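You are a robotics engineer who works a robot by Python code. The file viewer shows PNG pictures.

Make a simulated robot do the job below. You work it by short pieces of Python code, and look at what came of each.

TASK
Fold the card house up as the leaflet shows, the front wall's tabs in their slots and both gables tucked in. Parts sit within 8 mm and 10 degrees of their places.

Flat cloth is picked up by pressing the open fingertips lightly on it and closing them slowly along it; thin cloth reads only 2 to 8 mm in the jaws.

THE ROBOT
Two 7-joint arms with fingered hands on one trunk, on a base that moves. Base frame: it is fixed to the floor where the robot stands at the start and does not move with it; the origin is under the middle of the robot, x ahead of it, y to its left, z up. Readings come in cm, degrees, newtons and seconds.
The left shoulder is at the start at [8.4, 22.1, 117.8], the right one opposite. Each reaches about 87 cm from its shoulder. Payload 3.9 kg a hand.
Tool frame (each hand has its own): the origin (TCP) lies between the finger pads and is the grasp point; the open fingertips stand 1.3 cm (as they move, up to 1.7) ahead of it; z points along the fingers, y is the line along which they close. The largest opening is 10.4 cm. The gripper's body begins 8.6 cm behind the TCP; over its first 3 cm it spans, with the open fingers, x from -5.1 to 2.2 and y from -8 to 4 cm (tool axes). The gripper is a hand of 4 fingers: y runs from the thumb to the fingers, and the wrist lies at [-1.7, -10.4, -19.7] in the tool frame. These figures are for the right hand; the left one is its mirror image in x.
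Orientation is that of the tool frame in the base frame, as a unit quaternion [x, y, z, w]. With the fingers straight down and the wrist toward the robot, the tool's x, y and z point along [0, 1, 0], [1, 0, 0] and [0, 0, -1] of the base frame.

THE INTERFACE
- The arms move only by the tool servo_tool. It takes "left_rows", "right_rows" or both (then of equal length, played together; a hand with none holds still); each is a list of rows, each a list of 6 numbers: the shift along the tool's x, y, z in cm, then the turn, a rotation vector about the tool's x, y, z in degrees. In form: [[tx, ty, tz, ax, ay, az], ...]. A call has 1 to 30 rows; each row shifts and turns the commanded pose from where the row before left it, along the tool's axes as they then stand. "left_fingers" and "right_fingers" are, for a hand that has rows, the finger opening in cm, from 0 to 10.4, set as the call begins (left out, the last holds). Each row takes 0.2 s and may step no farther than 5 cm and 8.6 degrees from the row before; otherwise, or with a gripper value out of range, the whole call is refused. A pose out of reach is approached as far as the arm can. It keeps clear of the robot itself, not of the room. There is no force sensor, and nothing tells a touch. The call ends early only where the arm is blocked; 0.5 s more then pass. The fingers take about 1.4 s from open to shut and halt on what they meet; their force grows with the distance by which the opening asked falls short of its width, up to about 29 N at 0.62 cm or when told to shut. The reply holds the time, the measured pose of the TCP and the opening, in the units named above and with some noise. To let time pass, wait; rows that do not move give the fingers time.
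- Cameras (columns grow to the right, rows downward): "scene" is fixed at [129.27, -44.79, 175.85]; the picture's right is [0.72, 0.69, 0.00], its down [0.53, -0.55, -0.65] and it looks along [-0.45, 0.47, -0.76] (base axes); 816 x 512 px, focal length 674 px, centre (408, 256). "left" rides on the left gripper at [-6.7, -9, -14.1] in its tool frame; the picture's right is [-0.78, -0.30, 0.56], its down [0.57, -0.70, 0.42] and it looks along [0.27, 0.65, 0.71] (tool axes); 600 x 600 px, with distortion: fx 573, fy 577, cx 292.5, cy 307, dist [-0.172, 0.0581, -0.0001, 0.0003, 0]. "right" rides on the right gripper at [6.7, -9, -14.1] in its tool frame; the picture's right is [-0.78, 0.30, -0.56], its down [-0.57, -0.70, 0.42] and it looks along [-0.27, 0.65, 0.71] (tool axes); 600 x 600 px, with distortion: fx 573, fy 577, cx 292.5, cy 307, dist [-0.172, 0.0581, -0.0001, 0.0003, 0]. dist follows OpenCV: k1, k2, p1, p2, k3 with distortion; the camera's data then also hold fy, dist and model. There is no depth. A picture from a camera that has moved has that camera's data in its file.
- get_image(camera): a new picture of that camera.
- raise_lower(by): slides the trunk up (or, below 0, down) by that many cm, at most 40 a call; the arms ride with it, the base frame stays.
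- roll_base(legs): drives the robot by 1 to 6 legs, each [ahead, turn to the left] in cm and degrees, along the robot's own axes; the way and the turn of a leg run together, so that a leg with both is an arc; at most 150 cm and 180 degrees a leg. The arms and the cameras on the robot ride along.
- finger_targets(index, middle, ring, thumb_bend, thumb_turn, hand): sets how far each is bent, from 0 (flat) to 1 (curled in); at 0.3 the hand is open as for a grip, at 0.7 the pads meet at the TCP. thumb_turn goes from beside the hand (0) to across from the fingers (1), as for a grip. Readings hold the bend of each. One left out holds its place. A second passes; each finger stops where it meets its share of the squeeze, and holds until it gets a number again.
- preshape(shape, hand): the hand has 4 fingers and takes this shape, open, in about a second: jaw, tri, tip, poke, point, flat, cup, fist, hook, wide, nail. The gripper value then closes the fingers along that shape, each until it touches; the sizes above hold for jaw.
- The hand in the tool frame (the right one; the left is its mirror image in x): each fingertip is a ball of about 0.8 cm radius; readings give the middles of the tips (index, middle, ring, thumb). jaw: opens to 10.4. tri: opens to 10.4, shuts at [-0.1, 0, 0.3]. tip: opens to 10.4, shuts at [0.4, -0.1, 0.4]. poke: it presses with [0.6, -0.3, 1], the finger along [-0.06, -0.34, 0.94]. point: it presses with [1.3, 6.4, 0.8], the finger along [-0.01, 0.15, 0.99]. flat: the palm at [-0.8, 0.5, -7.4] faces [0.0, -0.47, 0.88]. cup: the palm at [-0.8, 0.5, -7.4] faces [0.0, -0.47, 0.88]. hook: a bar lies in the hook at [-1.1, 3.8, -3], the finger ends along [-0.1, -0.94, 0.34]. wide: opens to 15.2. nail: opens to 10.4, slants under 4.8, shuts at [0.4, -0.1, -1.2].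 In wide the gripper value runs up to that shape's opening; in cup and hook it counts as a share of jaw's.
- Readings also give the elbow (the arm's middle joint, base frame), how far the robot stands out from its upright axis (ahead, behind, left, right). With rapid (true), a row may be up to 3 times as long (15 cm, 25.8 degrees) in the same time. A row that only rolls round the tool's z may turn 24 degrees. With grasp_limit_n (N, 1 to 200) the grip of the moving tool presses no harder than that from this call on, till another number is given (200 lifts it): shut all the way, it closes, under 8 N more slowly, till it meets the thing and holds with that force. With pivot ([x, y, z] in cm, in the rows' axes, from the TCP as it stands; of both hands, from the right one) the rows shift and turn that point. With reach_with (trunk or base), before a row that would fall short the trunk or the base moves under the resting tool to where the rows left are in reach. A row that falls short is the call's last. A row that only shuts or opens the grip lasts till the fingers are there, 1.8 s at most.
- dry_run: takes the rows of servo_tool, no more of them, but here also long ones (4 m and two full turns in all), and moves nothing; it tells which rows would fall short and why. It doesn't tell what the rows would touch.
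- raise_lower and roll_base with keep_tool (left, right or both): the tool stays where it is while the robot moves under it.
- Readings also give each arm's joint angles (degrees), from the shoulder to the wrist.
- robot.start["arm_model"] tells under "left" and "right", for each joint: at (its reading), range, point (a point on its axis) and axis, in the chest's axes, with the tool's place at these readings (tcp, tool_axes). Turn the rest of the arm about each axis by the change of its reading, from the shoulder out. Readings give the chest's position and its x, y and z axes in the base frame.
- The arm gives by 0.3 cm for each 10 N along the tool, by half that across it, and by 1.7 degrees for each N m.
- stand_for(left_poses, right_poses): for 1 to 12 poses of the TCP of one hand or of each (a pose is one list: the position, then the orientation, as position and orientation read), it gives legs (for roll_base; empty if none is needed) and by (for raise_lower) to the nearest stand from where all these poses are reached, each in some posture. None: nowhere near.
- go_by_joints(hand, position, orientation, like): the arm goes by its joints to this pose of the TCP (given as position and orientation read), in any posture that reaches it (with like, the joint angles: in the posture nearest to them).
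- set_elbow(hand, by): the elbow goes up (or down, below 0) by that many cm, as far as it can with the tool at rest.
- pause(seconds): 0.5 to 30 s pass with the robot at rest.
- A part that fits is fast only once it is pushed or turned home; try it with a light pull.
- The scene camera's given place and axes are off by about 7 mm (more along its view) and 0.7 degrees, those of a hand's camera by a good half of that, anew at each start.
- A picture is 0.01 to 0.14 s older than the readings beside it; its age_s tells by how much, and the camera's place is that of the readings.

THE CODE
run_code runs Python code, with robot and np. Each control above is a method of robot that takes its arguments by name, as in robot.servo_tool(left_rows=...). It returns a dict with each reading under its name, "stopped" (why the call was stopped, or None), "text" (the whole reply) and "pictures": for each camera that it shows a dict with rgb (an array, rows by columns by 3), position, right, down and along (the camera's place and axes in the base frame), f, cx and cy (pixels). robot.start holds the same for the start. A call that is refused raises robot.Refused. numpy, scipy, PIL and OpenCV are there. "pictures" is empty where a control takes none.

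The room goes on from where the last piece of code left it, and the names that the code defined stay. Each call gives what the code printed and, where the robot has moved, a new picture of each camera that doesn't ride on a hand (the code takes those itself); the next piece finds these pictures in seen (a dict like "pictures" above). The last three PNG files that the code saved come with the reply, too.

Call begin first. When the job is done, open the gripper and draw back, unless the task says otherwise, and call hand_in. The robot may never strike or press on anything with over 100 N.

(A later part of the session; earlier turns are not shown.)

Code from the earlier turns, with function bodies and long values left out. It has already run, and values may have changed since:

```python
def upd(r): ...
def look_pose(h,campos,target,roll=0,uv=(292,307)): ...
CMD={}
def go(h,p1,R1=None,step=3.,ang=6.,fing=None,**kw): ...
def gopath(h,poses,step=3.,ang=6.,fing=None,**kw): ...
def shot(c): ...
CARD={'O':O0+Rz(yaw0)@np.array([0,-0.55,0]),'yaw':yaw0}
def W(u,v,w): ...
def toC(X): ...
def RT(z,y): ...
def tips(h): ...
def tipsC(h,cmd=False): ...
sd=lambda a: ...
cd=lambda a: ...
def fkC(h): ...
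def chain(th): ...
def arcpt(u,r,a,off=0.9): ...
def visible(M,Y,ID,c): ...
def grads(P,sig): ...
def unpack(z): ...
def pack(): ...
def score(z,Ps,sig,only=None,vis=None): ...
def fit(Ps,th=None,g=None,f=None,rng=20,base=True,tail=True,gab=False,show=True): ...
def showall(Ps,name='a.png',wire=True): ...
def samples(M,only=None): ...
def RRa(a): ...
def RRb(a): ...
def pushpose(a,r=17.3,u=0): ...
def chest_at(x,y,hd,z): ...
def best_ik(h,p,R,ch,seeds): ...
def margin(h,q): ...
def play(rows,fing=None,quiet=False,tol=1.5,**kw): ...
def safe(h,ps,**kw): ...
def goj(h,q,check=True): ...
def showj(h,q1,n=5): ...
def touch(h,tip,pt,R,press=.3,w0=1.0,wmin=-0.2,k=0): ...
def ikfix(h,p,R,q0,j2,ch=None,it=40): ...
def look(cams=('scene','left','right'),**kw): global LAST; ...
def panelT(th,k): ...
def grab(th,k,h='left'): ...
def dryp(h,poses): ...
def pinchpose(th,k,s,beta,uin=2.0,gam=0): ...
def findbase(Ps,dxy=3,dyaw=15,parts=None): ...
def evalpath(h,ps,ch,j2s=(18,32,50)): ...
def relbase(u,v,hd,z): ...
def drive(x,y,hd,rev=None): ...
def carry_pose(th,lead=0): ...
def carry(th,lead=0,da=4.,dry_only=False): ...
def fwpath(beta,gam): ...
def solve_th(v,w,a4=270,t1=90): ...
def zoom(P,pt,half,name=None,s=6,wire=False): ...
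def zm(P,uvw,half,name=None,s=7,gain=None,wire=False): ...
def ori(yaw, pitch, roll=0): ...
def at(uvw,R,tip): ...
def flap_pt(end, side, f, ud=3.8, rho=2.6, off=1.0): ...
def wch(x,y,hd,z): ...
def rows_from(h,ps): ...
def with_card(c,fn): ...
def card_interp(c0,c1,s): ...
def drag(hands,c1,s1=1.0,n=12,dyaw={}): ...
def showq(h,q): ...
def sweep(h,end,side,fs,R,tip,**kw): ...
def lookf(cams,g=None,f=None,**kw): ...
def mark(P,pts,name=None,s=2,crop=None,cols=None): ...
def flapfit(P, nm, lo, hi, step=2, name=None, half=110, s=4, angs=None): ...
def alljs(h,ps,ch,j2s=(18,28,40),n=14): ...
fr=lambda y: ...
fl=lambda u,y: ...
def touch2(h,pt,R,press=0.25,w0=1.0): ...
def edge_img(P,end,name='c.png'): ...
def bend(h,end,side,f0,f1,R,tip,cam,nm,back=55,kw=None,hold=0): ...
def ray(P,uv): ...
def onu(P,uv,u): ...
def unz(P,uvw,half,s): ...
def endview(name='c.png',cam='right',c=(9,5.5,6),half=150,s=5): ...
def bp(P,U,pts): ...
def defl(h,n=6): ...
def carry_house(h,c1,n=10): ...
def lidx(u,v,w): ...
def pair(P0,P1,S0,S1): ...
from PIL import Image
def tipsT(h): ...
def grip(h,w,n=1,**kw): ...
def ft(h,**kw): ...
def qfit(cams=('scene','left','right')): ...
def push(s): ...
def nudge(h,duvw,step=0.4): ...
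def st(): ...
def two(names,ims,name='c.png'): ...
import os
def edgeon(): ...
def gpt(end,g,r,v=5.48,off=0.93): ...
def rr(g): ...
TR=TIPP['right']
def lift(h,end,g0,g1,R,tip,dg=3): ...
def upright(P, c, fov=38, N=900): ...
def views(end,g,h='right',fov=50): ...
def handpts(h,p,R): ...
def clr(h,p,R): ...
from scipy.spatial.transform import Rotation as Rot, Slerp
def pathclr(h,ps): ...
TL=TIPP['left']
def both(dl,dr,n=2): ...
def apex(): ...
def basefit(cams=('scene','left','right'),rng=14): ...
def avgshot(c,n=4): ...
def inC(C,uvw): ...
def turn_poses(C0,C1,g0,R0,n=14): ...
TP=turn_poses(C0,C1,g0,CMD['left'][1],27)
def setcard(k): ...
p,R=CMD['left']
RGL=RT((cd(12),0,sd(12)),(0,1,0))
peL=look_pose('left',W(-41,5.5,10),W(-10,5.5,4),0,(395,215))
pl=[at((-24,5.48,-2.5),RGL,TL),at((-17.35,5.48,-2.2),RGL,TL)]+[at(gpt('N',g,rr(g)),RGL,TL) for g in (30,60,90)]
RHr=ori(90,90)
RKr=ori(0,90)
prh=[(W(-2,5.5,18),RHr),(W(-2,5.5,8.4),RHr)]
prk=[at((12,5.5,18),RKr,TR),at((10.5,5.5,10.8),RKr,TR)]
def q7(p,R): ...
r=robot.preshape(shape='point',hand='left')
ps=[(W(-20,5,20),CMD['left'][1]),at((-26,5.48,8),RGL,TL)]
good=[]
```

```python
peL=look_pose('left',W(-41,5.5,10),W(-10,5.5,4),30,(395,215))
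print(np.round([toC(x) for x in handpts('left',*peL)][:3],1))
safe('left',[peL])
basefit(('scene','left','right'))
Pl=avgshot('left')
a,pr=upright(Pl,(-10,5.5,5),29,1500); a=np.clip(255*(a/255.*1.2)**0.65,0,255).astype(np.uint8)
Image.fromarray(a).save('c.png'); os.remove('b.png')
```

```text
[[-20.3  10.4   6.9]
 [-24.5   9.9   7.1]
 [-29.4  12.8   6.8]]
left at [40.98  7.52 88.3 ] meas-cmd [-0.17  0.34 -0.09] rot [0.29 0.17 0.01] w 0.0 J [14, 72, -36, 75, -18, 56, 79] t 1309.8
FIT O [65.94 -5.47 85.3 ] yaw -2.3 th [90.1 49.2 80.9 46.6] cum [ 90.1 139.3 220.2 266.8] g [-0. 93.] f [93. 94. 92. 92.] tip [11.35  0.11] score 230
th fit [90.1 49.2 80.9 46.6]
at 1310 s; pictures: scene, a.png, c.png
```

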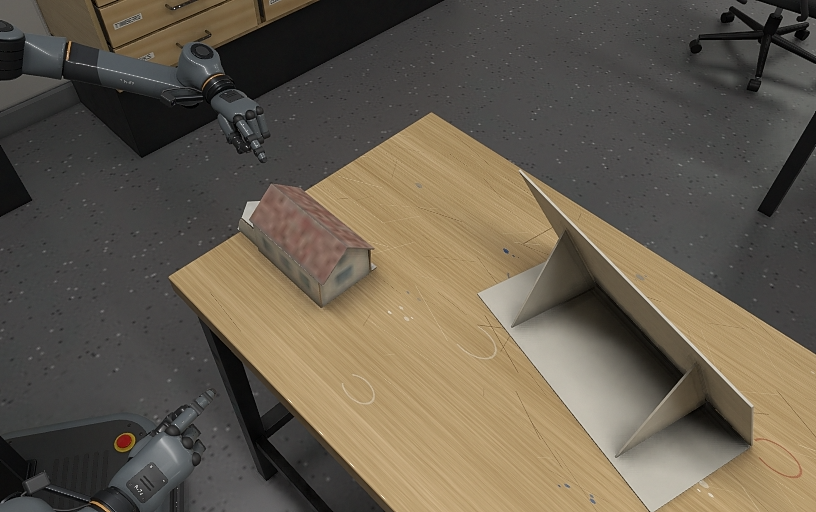

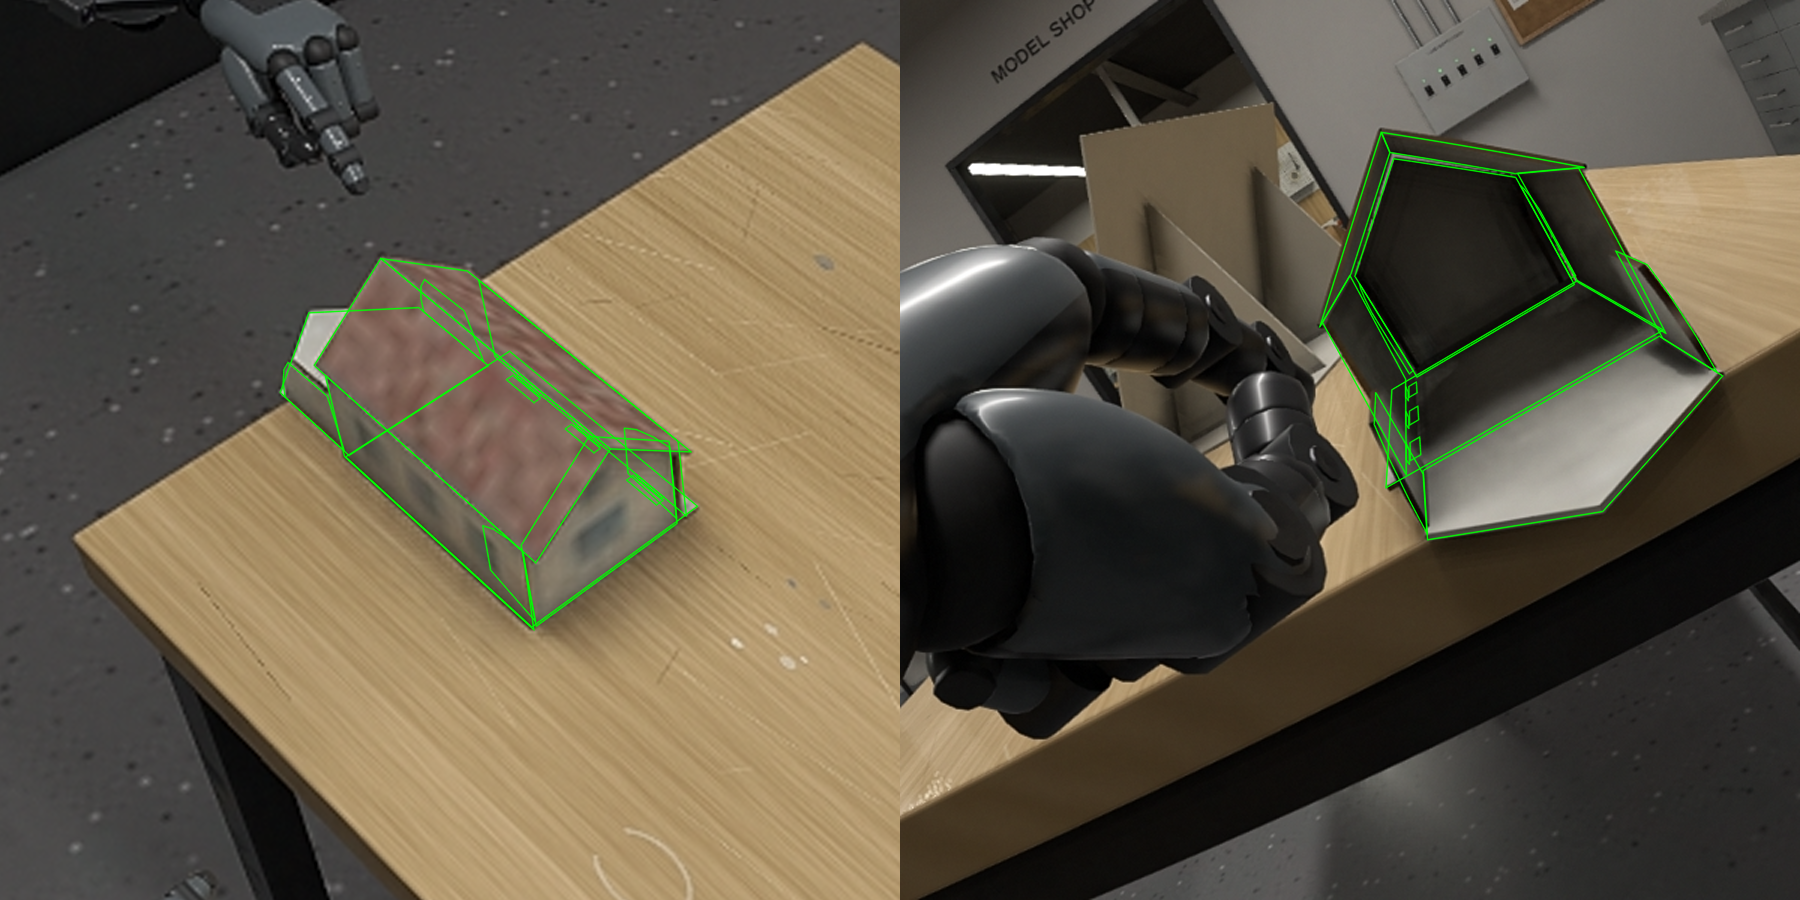

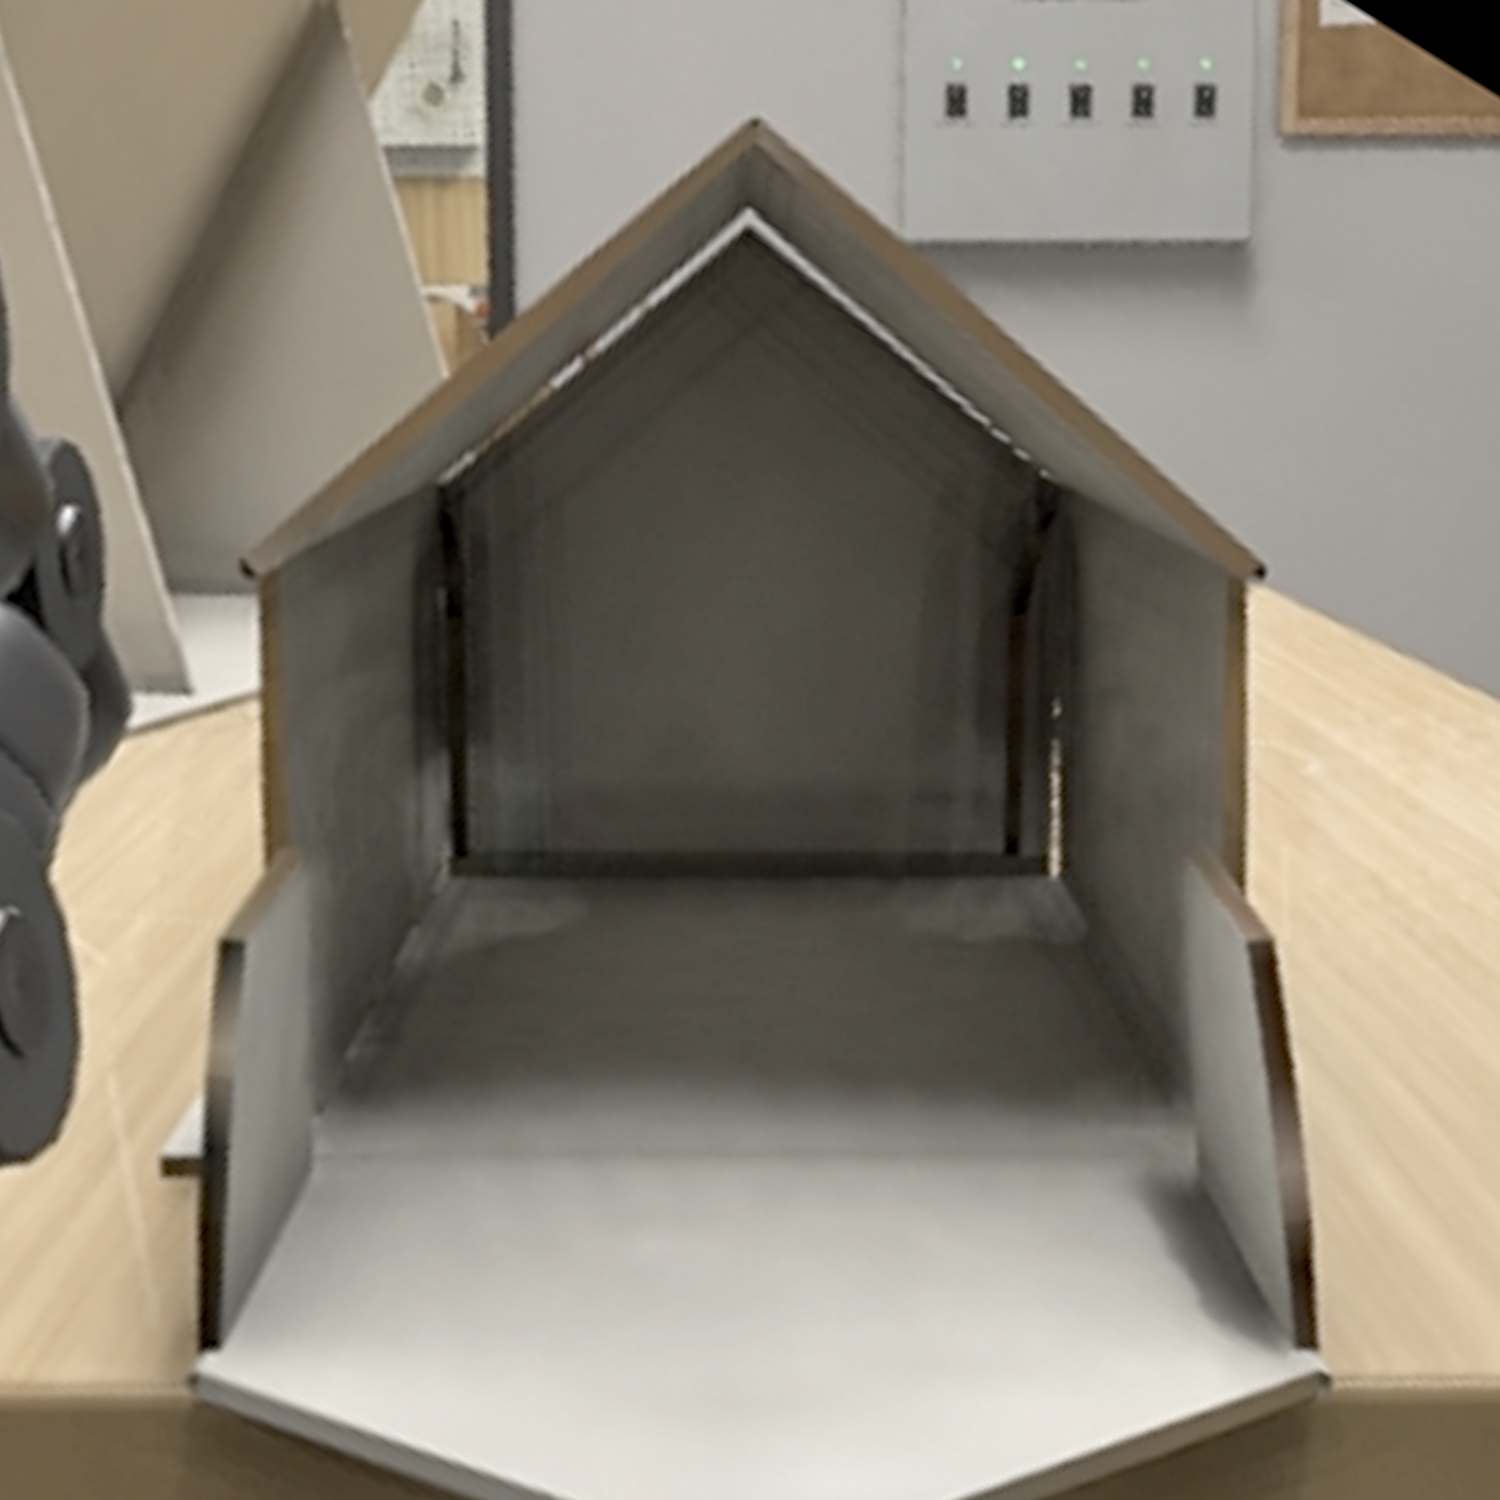

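```python
r=robot.preshape(shape='jaw',hand='right'); upd(r)
r=grip('right',2.0,4,grasp_limit_n=40)
p,R=CMD['right']
RHr=ori(90,90)
ps=[(p+np.array([0,0,18.]),R),(W(1,5.5,18),RHr),(W(1,5.5,12.3),RHr)]
print(dryp('right',ps+[(W(1,5.5,10.5),RHr)]))
safe('right',ps)
def inside(name=None,n=4,N=900,fov=17):
    Pl=avgshot('left',n)
    a,pr=upright(Pl,(6,5.5,5.3),fov,N); a=np.clip(255*(a/255.*1.6)**0.6,0,255).astype(np.uint8)
    if name: Image.fromarray(a).save(name)
    return a,pr,Pl
a0,pr,Pl0=inside('c.png',N=1400,fov=23)
for q in [(4.6,0.25,3),(4.6,1.25,3),(4.6,10.7,3),(4.6,9.7,3),(8.3,0.25,3),(8.3,10.7,3),(-8.65,0,6.5),(-8.65,11,6.5)]: print(q,np.round(pr(q)))
```

```text
every row is in reach
right fingertips at the last pose, as now bent (base frame): [[66.2, 1.7, 95.5], [68.1, 1.6, 95.5], [70.1, 1.5, 95.8], [66.8, -2.0, 95.6]]
right at [67.05 -0.37 97.52] meas-cmd [-0.1  -0.36 -0.08] rot [ 0.11 -0.    0.45] w 1.87 J [77, 35, -69, 92, 59, -62, 44] t 1321.2
(4.6, 0.25, 3) [1093.  880.]
(4.6, 1.25, 3) [1018.  881.]
(4.6, 10.7, 3) [312. 881.]
(4.6, 9.7, 3) [386. 881.]
(8.3, 0.25, 3) [1062.  844.]
(8.3, 10.7, 3) [339. 844.]
(-8.65, 0, 6.5) [1289.  714.]
(-8.65, 11, 6.5) [125. 714.]
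at 1321 s; pictures: scene, c.png
```

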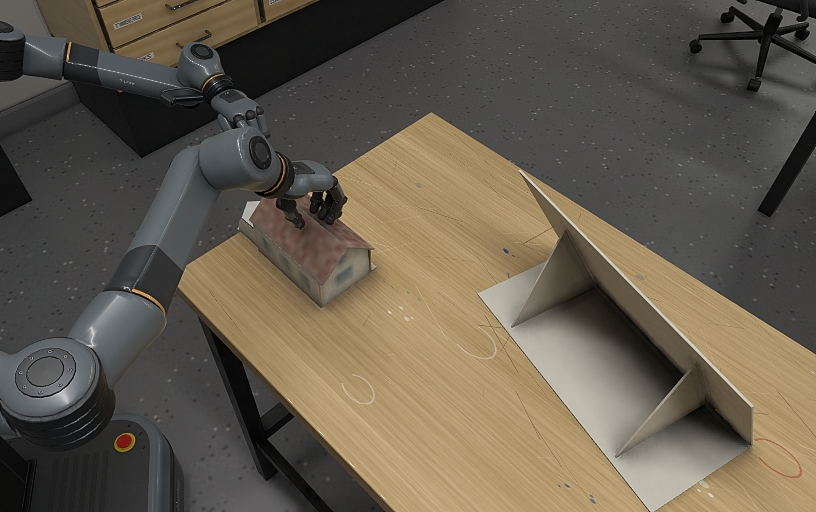

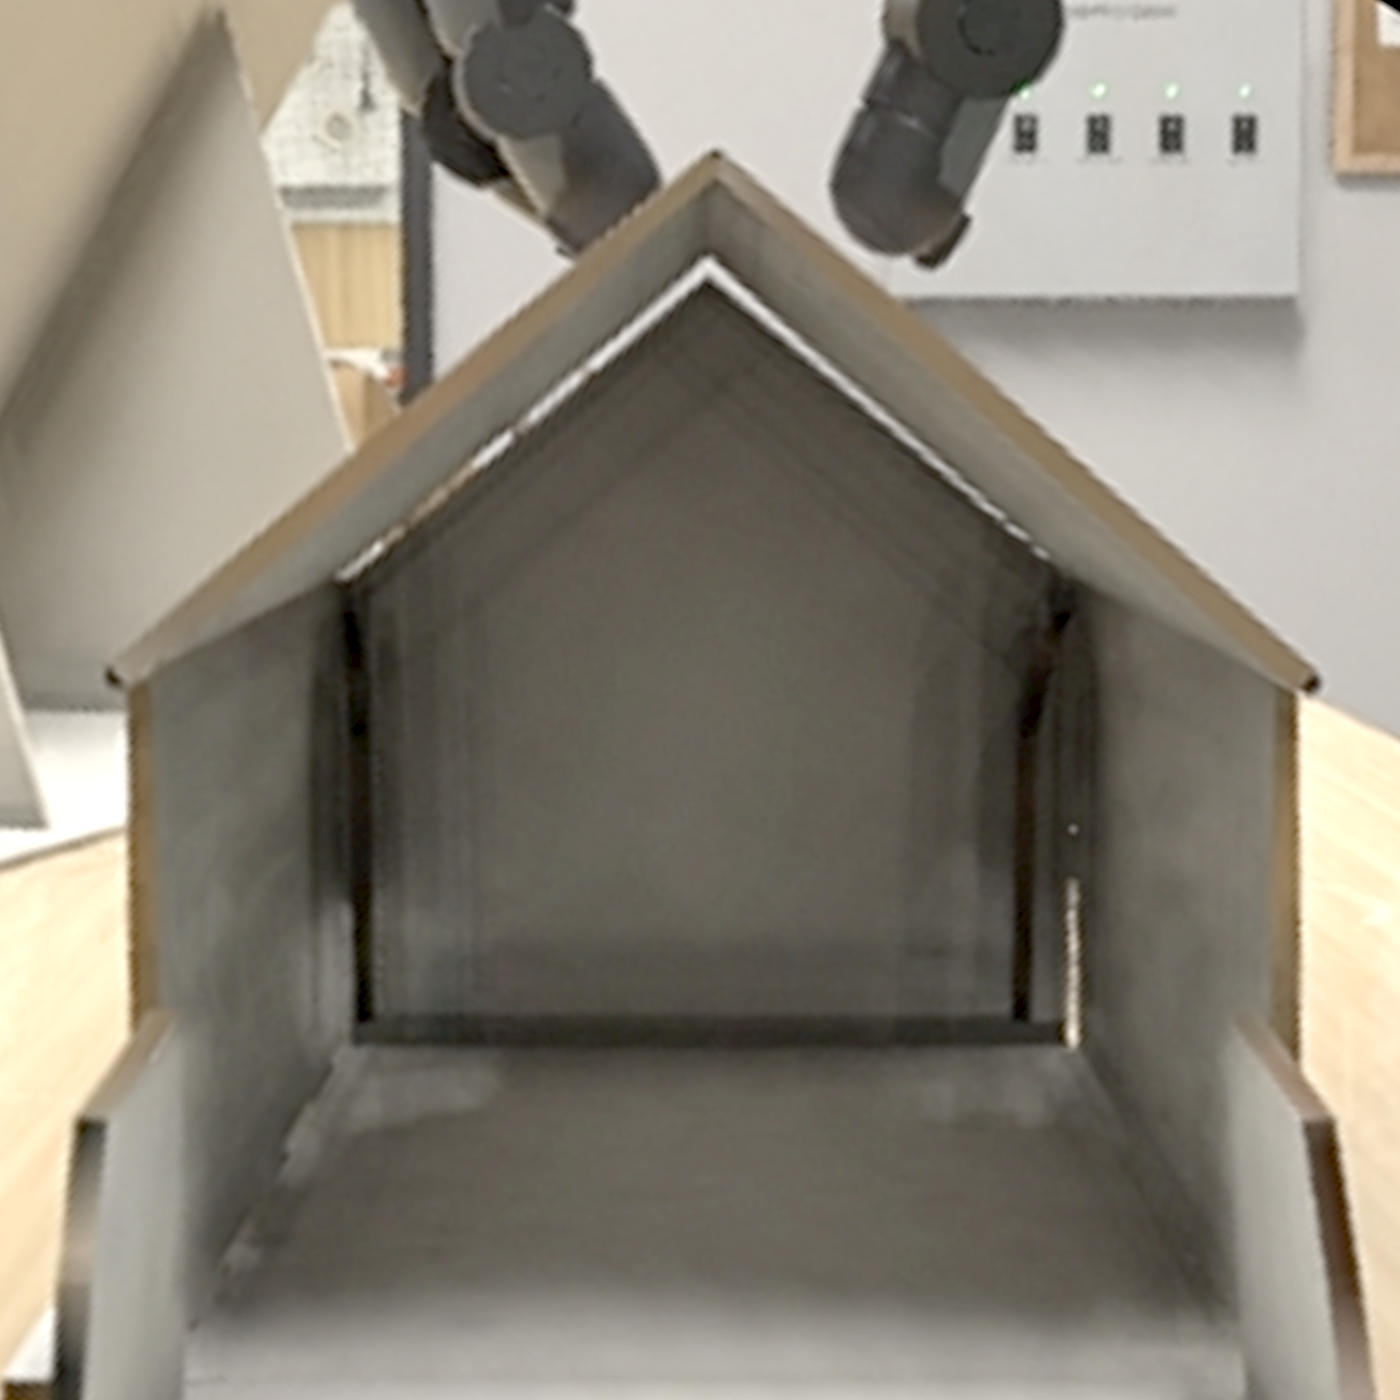

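```python
def prof(a,y0,y1):
    return a[y0:y1].astype(float).mean((0,2))
def meas(a):
    # 1400 px view: flap free edges (dark strips) and wall outer edges
    p=prof(a,800,980); from scipy.ndimage import gaussian_filter1d as gf
    ps=gf(p,3)
    xl=300+np.argmin(ps[300:450]); xr=950+np.argmin(ps[950:1100])
    q=gf(prof(a,730,800),2); d=np.gradient(q)
    wl=90+np.argmin(d[90:170]); wr=1260+np.argmax(d[1260:1340])
    s=gf(a[130:330,690:730].astype(float).mean((1,2)),2)
    print('flap edges',xl,xr,'gap',xr-xl,'walls',wl,wr,'width',wr-wl)
meas(a0)
ims=[]
for w in [11.3,10.8,10.4]:
    go('right',W(1,5.8,w),RHr,step=0.3)
    a,pr,_=inside(N=1400,fov=23); meas(a); ims.append(a)
Image.fromarray(ims[-1]).save('c.png')
```

```text
flap edges 361 1023 gap 662 walls 128 1298 width 1170
right at [66.89  0.12 96.81] meas-cmd [-0.28 -0.17  0.21] rot [ 0.57 -0.13  0.34] w 1.92 J [77, 34, -70, 90, 58, -61, 43] t 1322.4
flap edges 359 1019 gap 660 walls 123 1291 width 1168
right at [66.93  0.19 96.87] meas-cmd [-0.24 -0.1   0.77] rot [ 1.03 -0.25  0.34] w 2.01 J [76, 34, -70, 90, 58, -60, 44] t 1323.1
flap edges 359 1019 gap 660 walls 123 1291 width 1168
right at [66.89  0.22 96.7 ] meas-cmd [-0.28 -0.07  1.  ] rot [ 1.25 -0.37  0.34] w 2.01 J [76, 34, -70, 90, 57, -60, 44] t 1323.8
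flap edges 366 1017 gap 651 walls 118 1288 width 1170
at 1324 s; pictures: scene, c.png
```

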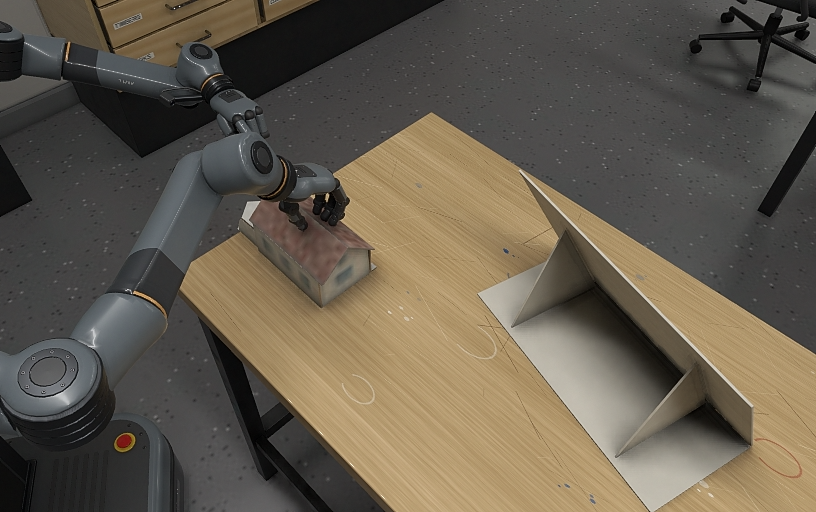

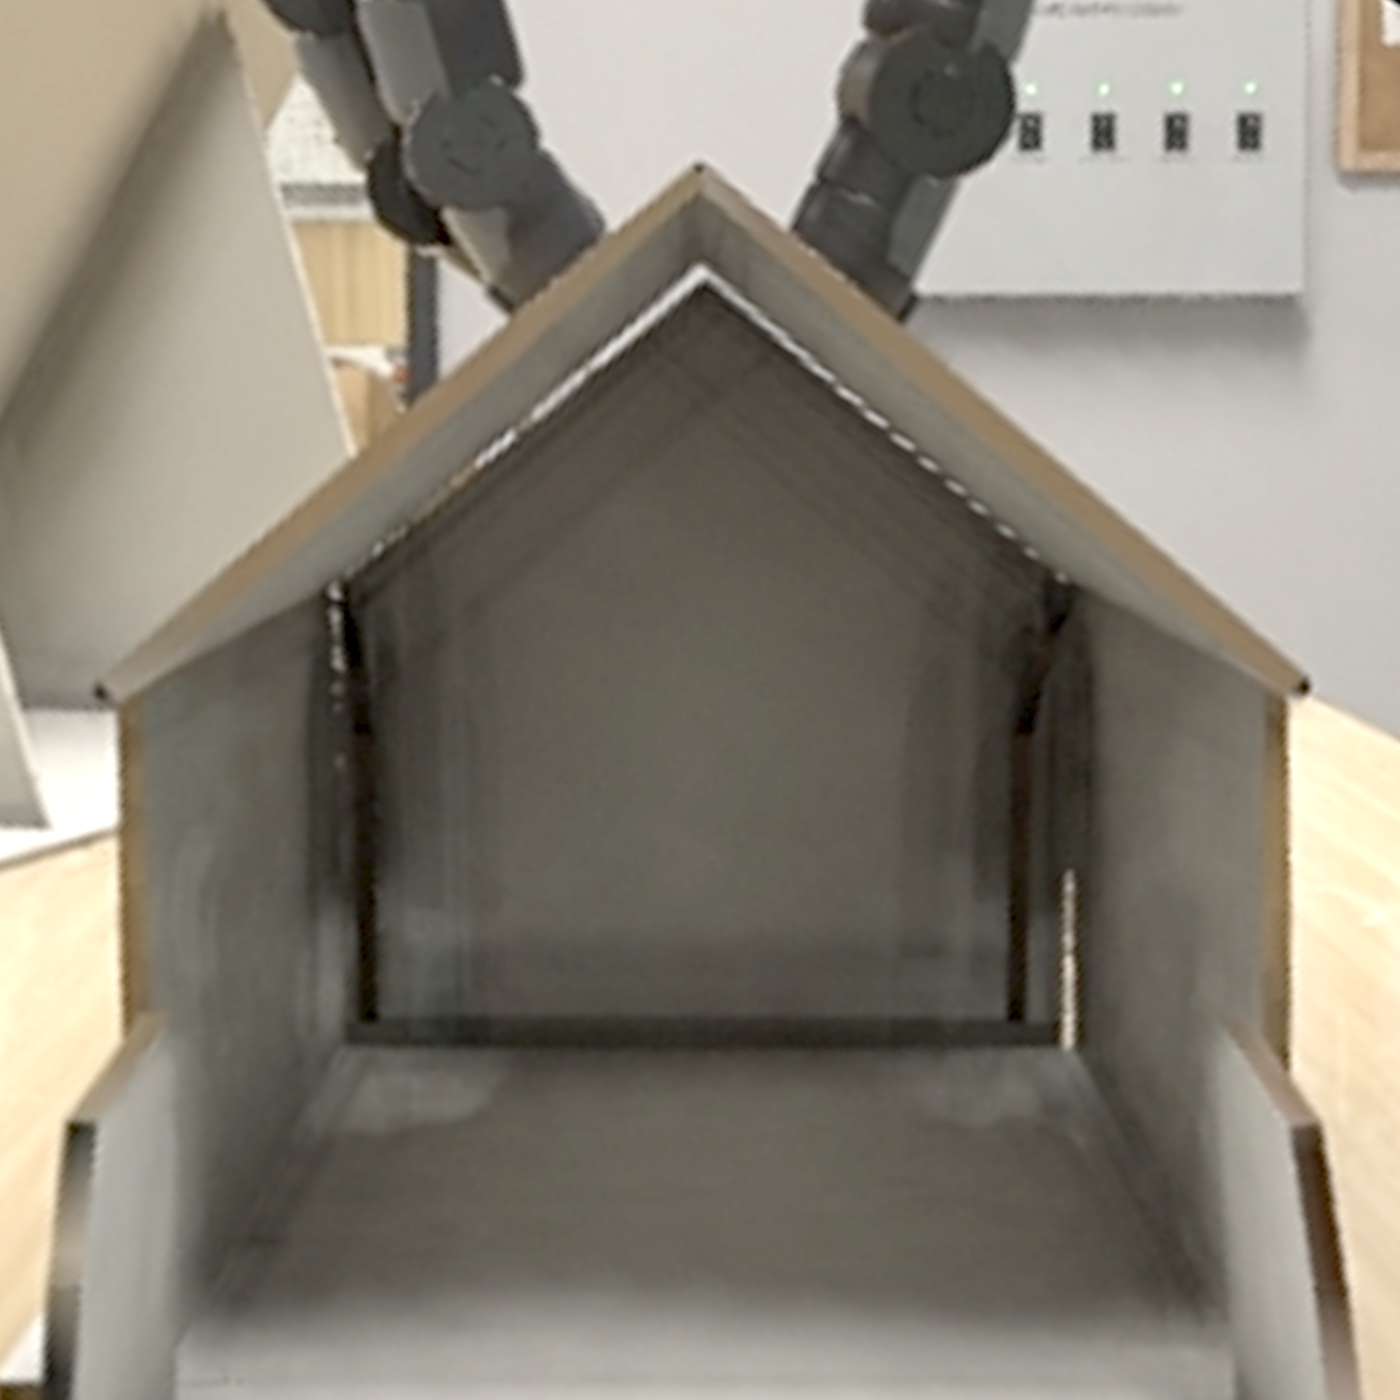

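```python
go('right',W(1,5.8,11.2),RHr,step=0.3)
a,pr,_=inside(N=1400,fov=23); meas(a)
go('right',W(1,5.8,12.6),RHr,step=0.4)
a,pr,_=inside('c.png',N=1400,fov=23); meas(a)
```

```text
right at [66.97  0.13 96.68] meas-cmd [-0.2  -0.16  0.18] rot [ 0.57 -0.13  0.34] w 2.03 J [76, 34, -70, 90, 58, -61, 43] t 1324.8
flap edges 374 1026 gap 652 walls 126 1298 width 1172
right at [66.82  0.03 98.04] meas-cmd [-0.35 -0.26  0.14] rot [ 0.23 -0.    0.34] w 1.99 J [77, 34, -69, 91, 59, -62, 43] t 1326.1
flap edges 374 1026 gap 652 walls 127 1299 width 1172
at 1326 s; pictures: scene, c.png
```

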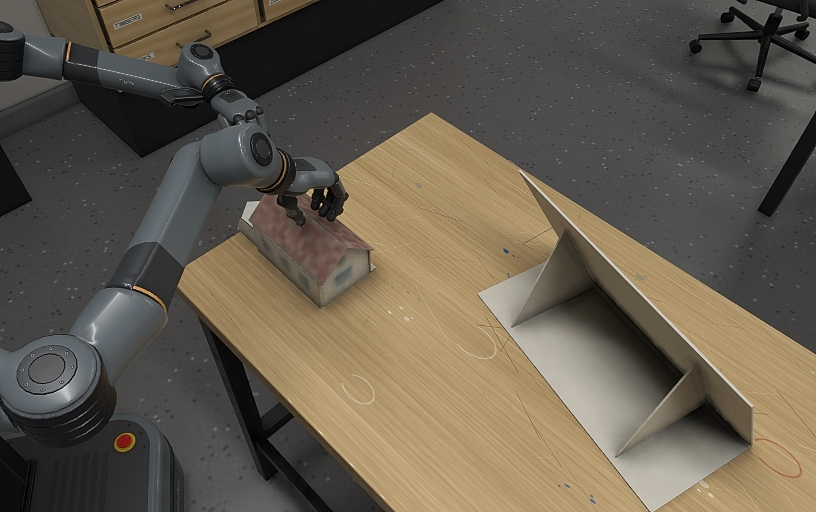

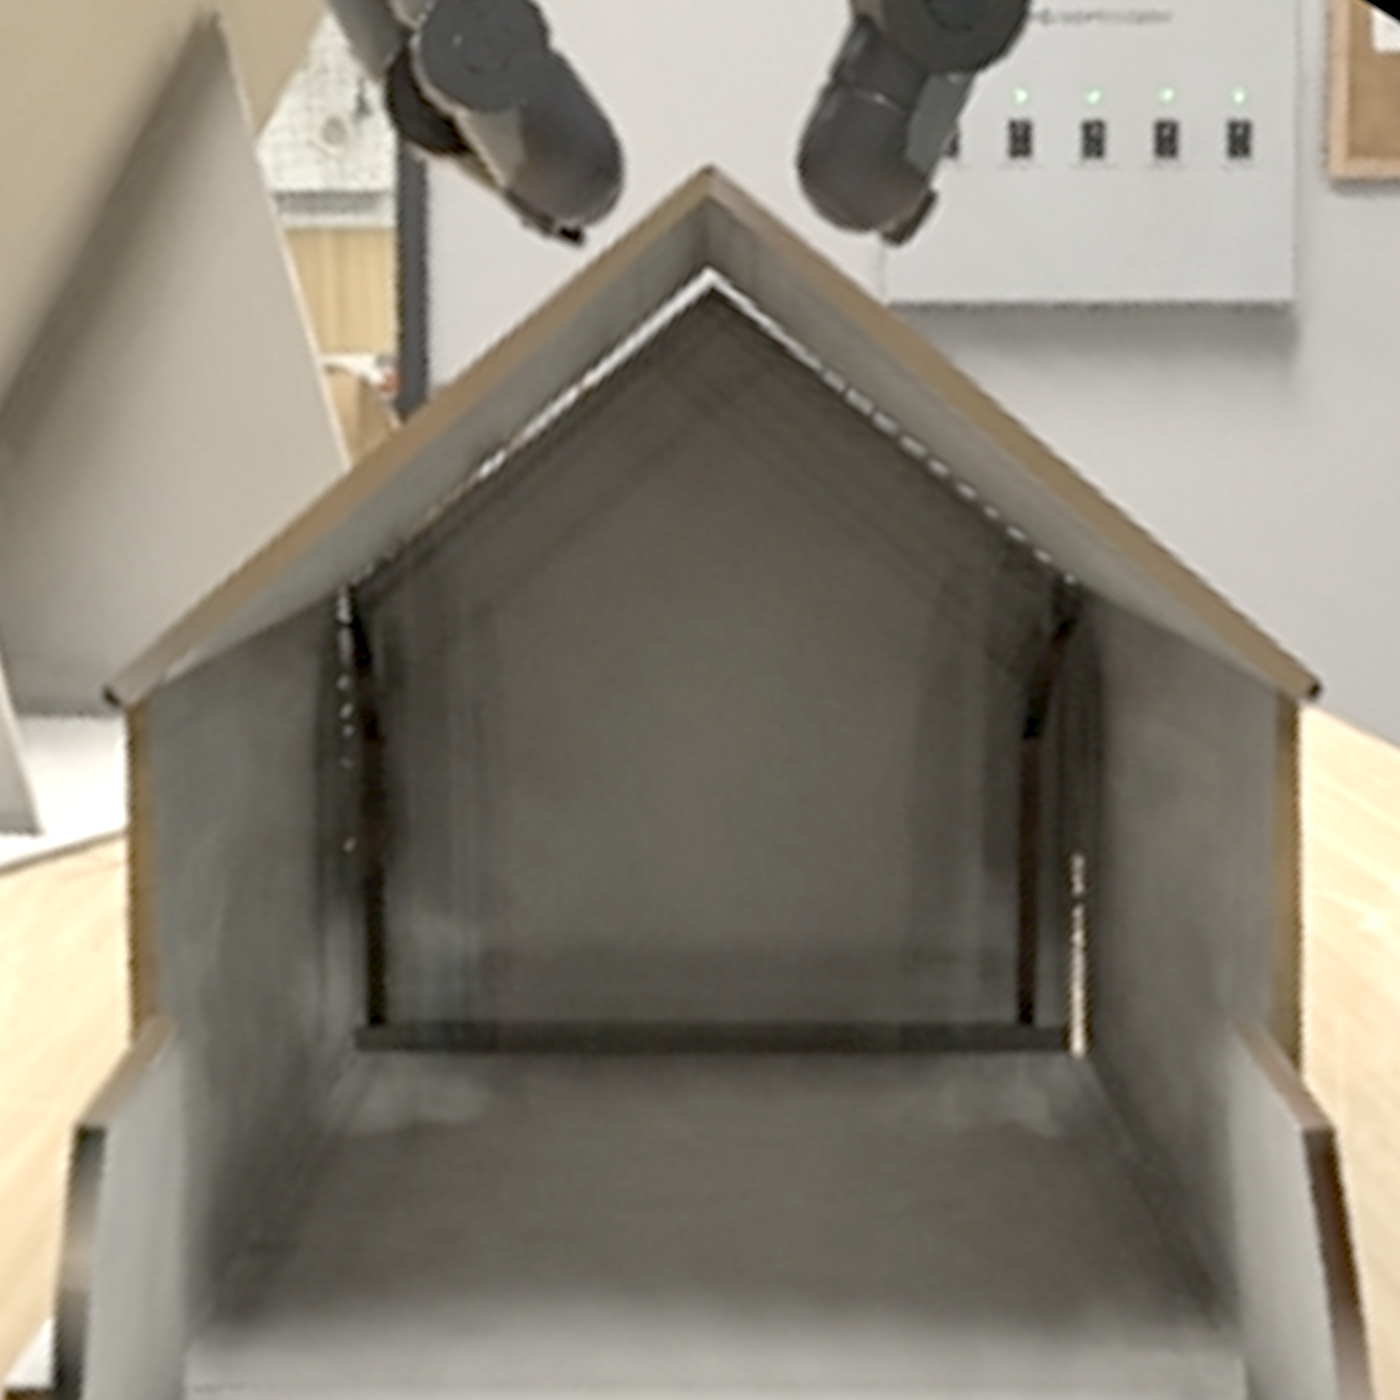

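```python
go('right',W(1,5.8,20),RHr,step=2)
AL=50
def Rins(yaw=0,pitch=0,roll=0):
    # hand's long axis a; n = back of hand (+v at roll 0, +w at roll 90)
    a=np.array([cd(pitch)*cd(yaw),cd(pitch)*sd(yaw),-sd(pitch)])
    n0=np.array([-sd(yaw),cd(yaw),0]); up=np.cross(a,n0)
    n=cd(roll)*n0+sd(roll)*up
    return RT(tuple(cd(AL)*a-sd(AL)*n),tuple(sd(AL)*a+cd(AL)*n))
RI=Rins()
TM=np.array([1.1,10.5,-2.0])
ps=[(CMD['left'][0]+np.array([-3,0,8.]),CMD['left'][1]),at((-22,5.5,16),RI,TM)]
print(dryp('left',ps)[:300])
for yaw in [-15,0,15]:
    R=Rins(yaw); d=np.array([cd(yaw),sd(yaw),0])
    tip=np.array([5.5,5.5+yaw/15*4,4.2])
    print(yaw,dryp('left',ps+[at(tip-d*26,R,TM),at(tip,R,TM)]).split('\n')[0][:260])
```

```text
right at [ 66.87  -0.01 105.44] meas-cmd [-0.3  -0.3   0.14] rot [ 0.23 -0.    0.34] w 1.99 J [85, 36, -65, 90, 67, -68, 41] t 1327.5
every row is in reach
left fingertips at the last pose, as now bent (base frame): [[42.1, -3.1, 103.7], [33.1, -3.0, 101.3], [32.6, -2.8, 99.4], [37.9, -3.1, 104.3]]
-15 every row is in reach
0 every row is in reach
15 every row is in reach
at 1327 s; pictures: scene
```

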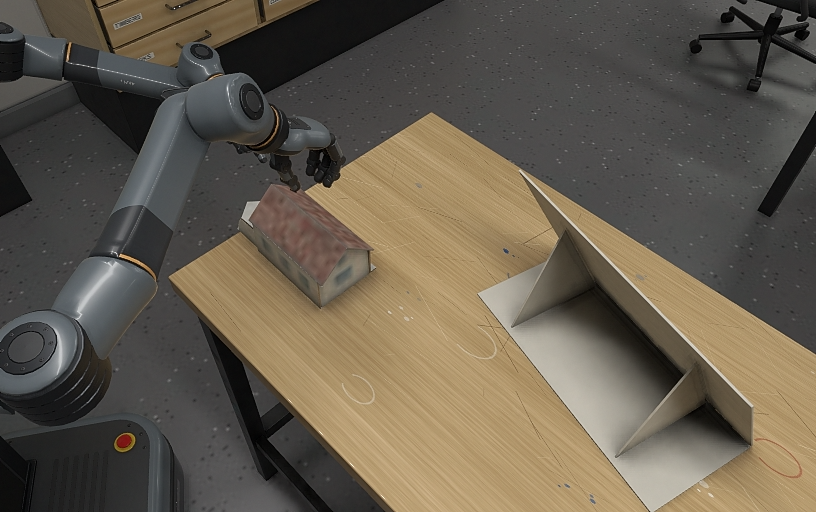

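```python
p,R=CMD['right']
pe=look_pose('right',W(0,-36,18),W(0,5.5,18),0,(230,200))
ps_r=[(W(8,-14,20),R),pe]
print(dryp('right',ps_r)[:200]); safe('right',ps_r)
safe('left',ps)
r=robot.preshape(shape='flat',hand='left'); upd(r)
print(r['left_bend'],np.round(tips('left'),2).tolist())
safe('left',[at((11,5.5,18),RI,TM)])
print(np.round(tipsC('left'),2).tolist())
from PIL import ImageDraw
def gridview(cam,c,plane,fov=46,N=1400,rng=((-18,14),(10,28)),crop=None):
    P=shot(cam); a,pr=upright(P,c,fov,N); a=np.clip(255*(a/255.)**0.7,0,255).astype(np.uint8)
    im=Image.fromarray(a); d=ImageDraw.Draw(im)
    for i in range(rng[0][0],rng[0][1]+1,2):
        for j in range(rng[1][0],rng[1][1]+1,1):
            q=plane(i,j); x,y=pr(q); d.ellipse([x-1.5,y-1.5,x+1.5,y+1.5],fill=(255,0,0))
            if j==rng[1][0]: d.text((x,y+4),str(i),fill=(255,255,0))
            if i==rng[0][1]: d.text((x+5,y-5),str(j),fill=(255,255,0))
    a=np.array(im)
    return a[crop[0]:crop[1]] if crop else a
ims=[gridview('right',(0,5.5,18),lambda i,j:(i,5.5,j),crop=(280,1000),rng=((-16,14),(13,26)))]
ft('left',thumb_turn=0.0,thumb_bend=0.6)
ims.append(gridview('right',(0,5.5,18),lambda i,j:(i,5.5,j),crop=(280,1000),rng=((-16,14),(13,26))))
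Image.fromarray(np.vstack(ims)).save('c.png')
```

```text
every row is in reach
right fingertips at the last pose, as now bent (base frame): [[66.8, -23.6, 98.0], [68.3, -23.5, 96.8], [70.1, -23.6, 95.8], [66.0, -26.2, 95.4]]
right at [ 67.05 -24.92  96.64] meas-cmd [ 0.05 -0.05 -0.04] rot [ 0.02 -0.15  0.04] w 1.99 J [-15, 56, -22, 128, -63, 3, 140] t 1332.2
left at [ 37.08  -7.01 102.3 ] meas-cmd [-0.01  0.09 -0.1 ] rot [ 0.15 -0.07  0.1 ] w 0.0 J [-11, 98, -30, 108, 20, 65, 134] t 1336.1
[0.03, 0.03, 0.07, 0.35, 0.04] [[-1.56, 9.2, -2.07], [1.09, 10.24, -1.55], [3.74, 8.99, -1.74], [-4.29, 5.51, -4.47]]
left at [ 69.97  -8.21 104.44] meas-cmd [-0.09  0.21  0.04] rot [ 0.33 -0.07 -0.08] w 9.6 J [45, 53, -60, 90, 0, 30, 154] t 1340.1
[[9.86, 5.34, 20.78], [10.97, 5.72, 18.1], [10.04, 5.54, 15.3], [5.38, 4.64, 23.33]]
[0.01, 0.0, 0.0, 0.53, 0.0] [[9.86, 5.36, 20.77], [10.97, 5.75, 18.09], [10.04, 5.58, 15.29], [0.67, 2.58, 28.6]]
at 1342 s; pictures: scene, c.png
```

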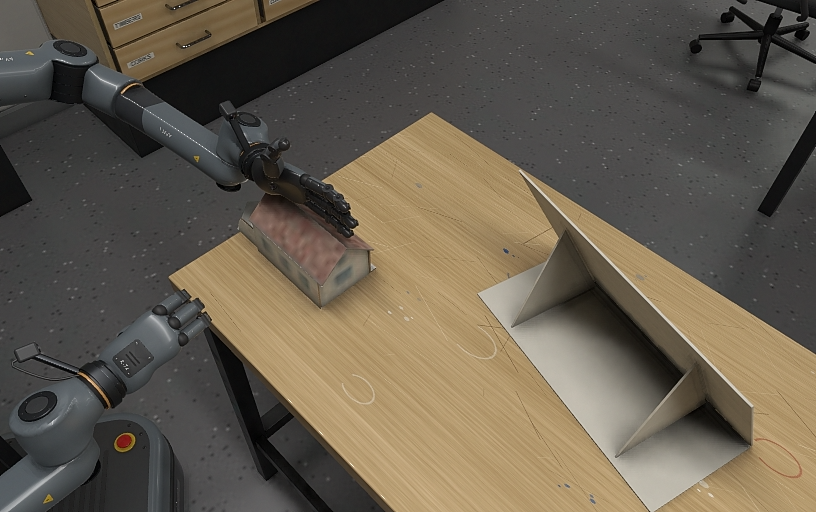

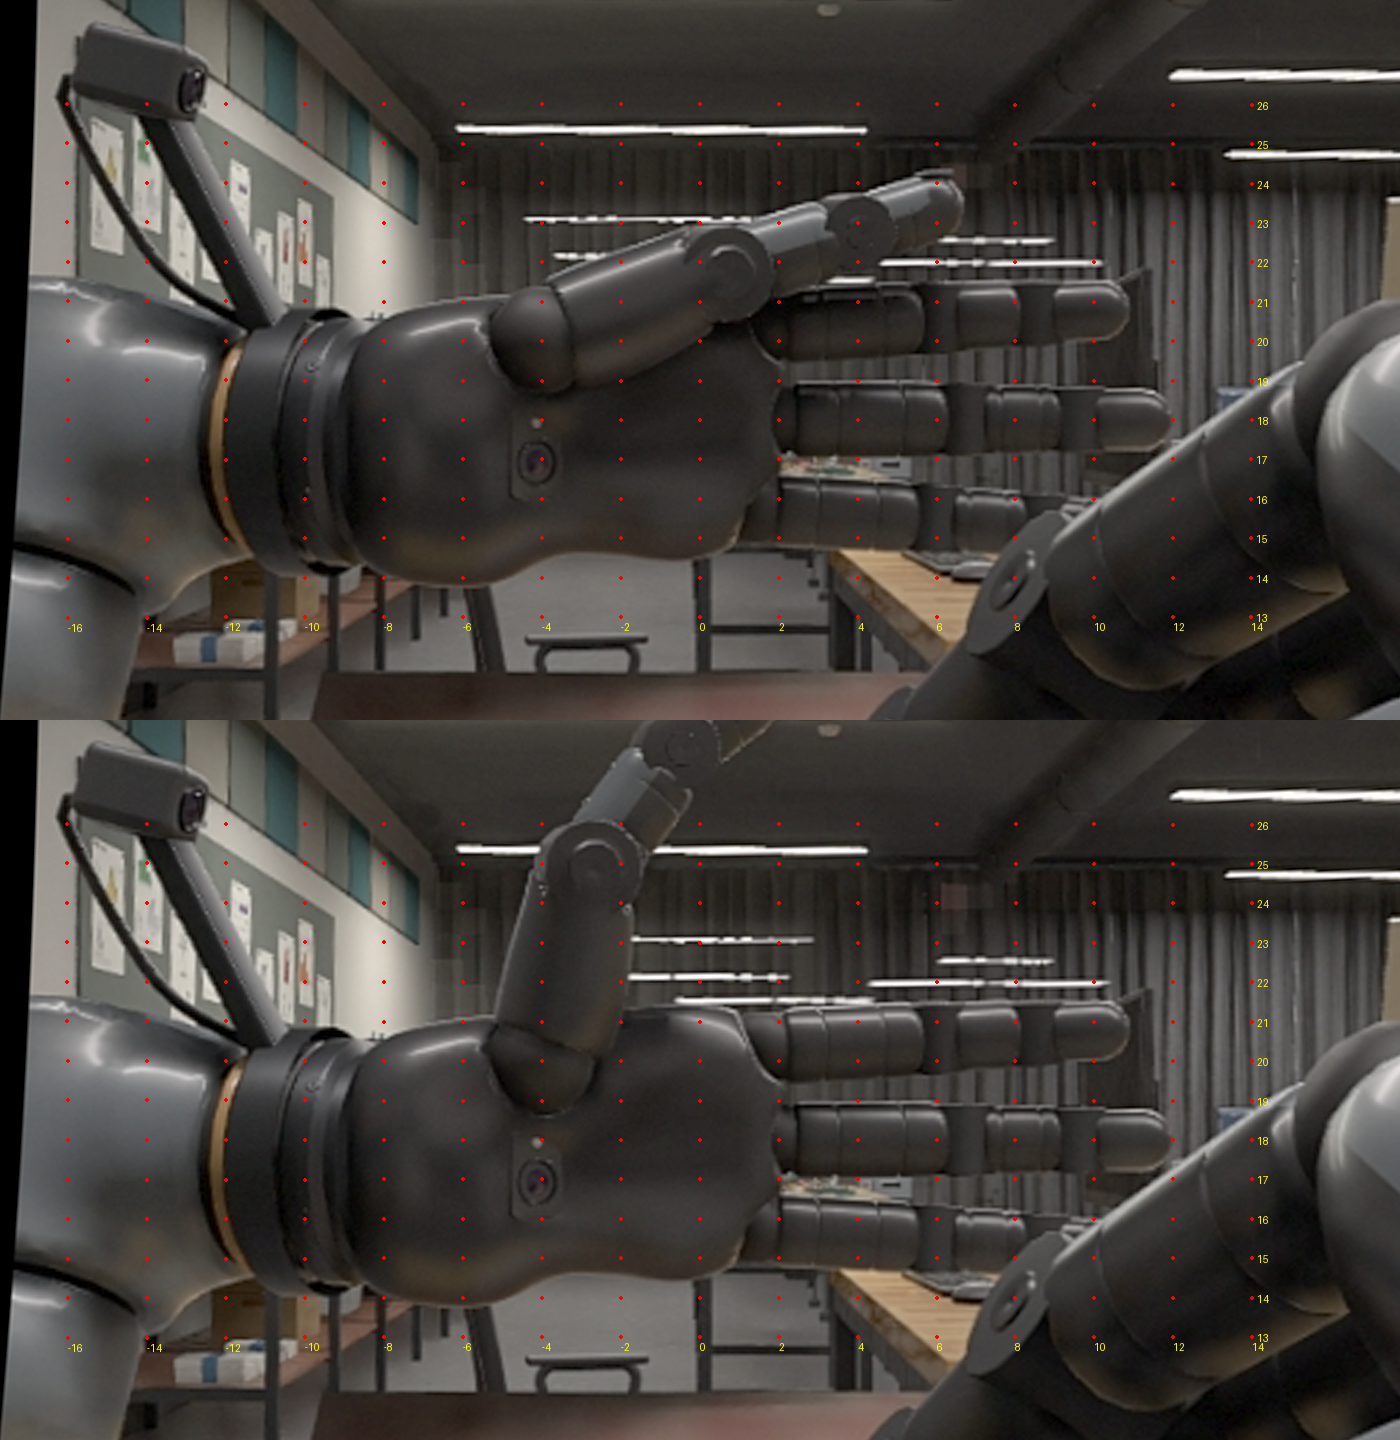

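```python
r=robot.preshape(shape='flat',hand='left'); upd(r)
pe=look_pose('right',W(-8,-36,18),W(-12,5.5,16),0,(260,230))
t=dryp('right',[pe]); print(t[:150])
if t.startswith('every'): safe('right',[pe])
a=gridview('right',(-10,5.5,17),lambda i,j:(i,5.5,j),fov=56,crop=(330,1030),rng=((-26,12),(9,26)))
Image.fromarray(a).save('a.png')
for roll in [0,30,-30,60,-60,90]:
    pt=look_pose('right',W(-3,-2,52),W(-3,5.5,18),roll,(240,200))
    ps=[(CMD['right'][0]+np.array([6,0,22.]),CMD['right'][1]),pt]
    t=dryp('right',ps); print(roll,np.round(toC(pt[0]),1),t[:120])
    if t.startswith('every'): break
```

```text
every row is in reach
right fingertips at the last pose, as now bent (base frame): [[56.1, -23.1, 98.0], [57.6, -22.8, 96.9], [59.3, -22.7, 95.8], [55
right at [ 56.39 -24.27  96.56] meas-cmd [-0.14  0.08 -0.15] rot [-0.07 -0.21  0.01] w 1.99 J [2, 62, -47, 133, -63, -10, 140] t 1344.0
0 [-1.5 -4.9 34.3] right hand would fall short: row 9, 10, 11, 12, 13, 14, 15 (row 9: joint 4 at its end (1 is at the shoulder); short by 0
30 [-5.  -4.8 34.3] right hand would fall short: row 9, 10, 11, 12, 13, 14, 15, 16 (row 9: joint 4, 7 at its end (1 is at the shoulder); sho
-30 [ 1.6 -3.3 34.6] right hand would fall short: row 9, 10, 11, 12 (row 9: joint 4 at its end (1 is at the shoulder); short by 0.8 cm and 4.
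60 [-8.  -2.9 34.7] right hand would fall short: row 9, 10, 11, 12, 13, 14, 15, 16 (row 9: joint 4, 7 at its end (1 is at the shoulder); sho
-60 [ 3.5 -0.3 35.3] right hand would fall short: row 16 (row 16: joint 3 at its end (1 is at the shoulder); short by 0.7 cm and 3.0 degrees;
90 [-9.6  0.1 35.4] right hand would fall short: row 9, 10, 11, 12, 13, 14, 15, 16 (row 9: joint 4, 7 at its end (1 is at the shoulder); sho
at 1344 s; pictures: scene, a.png
```

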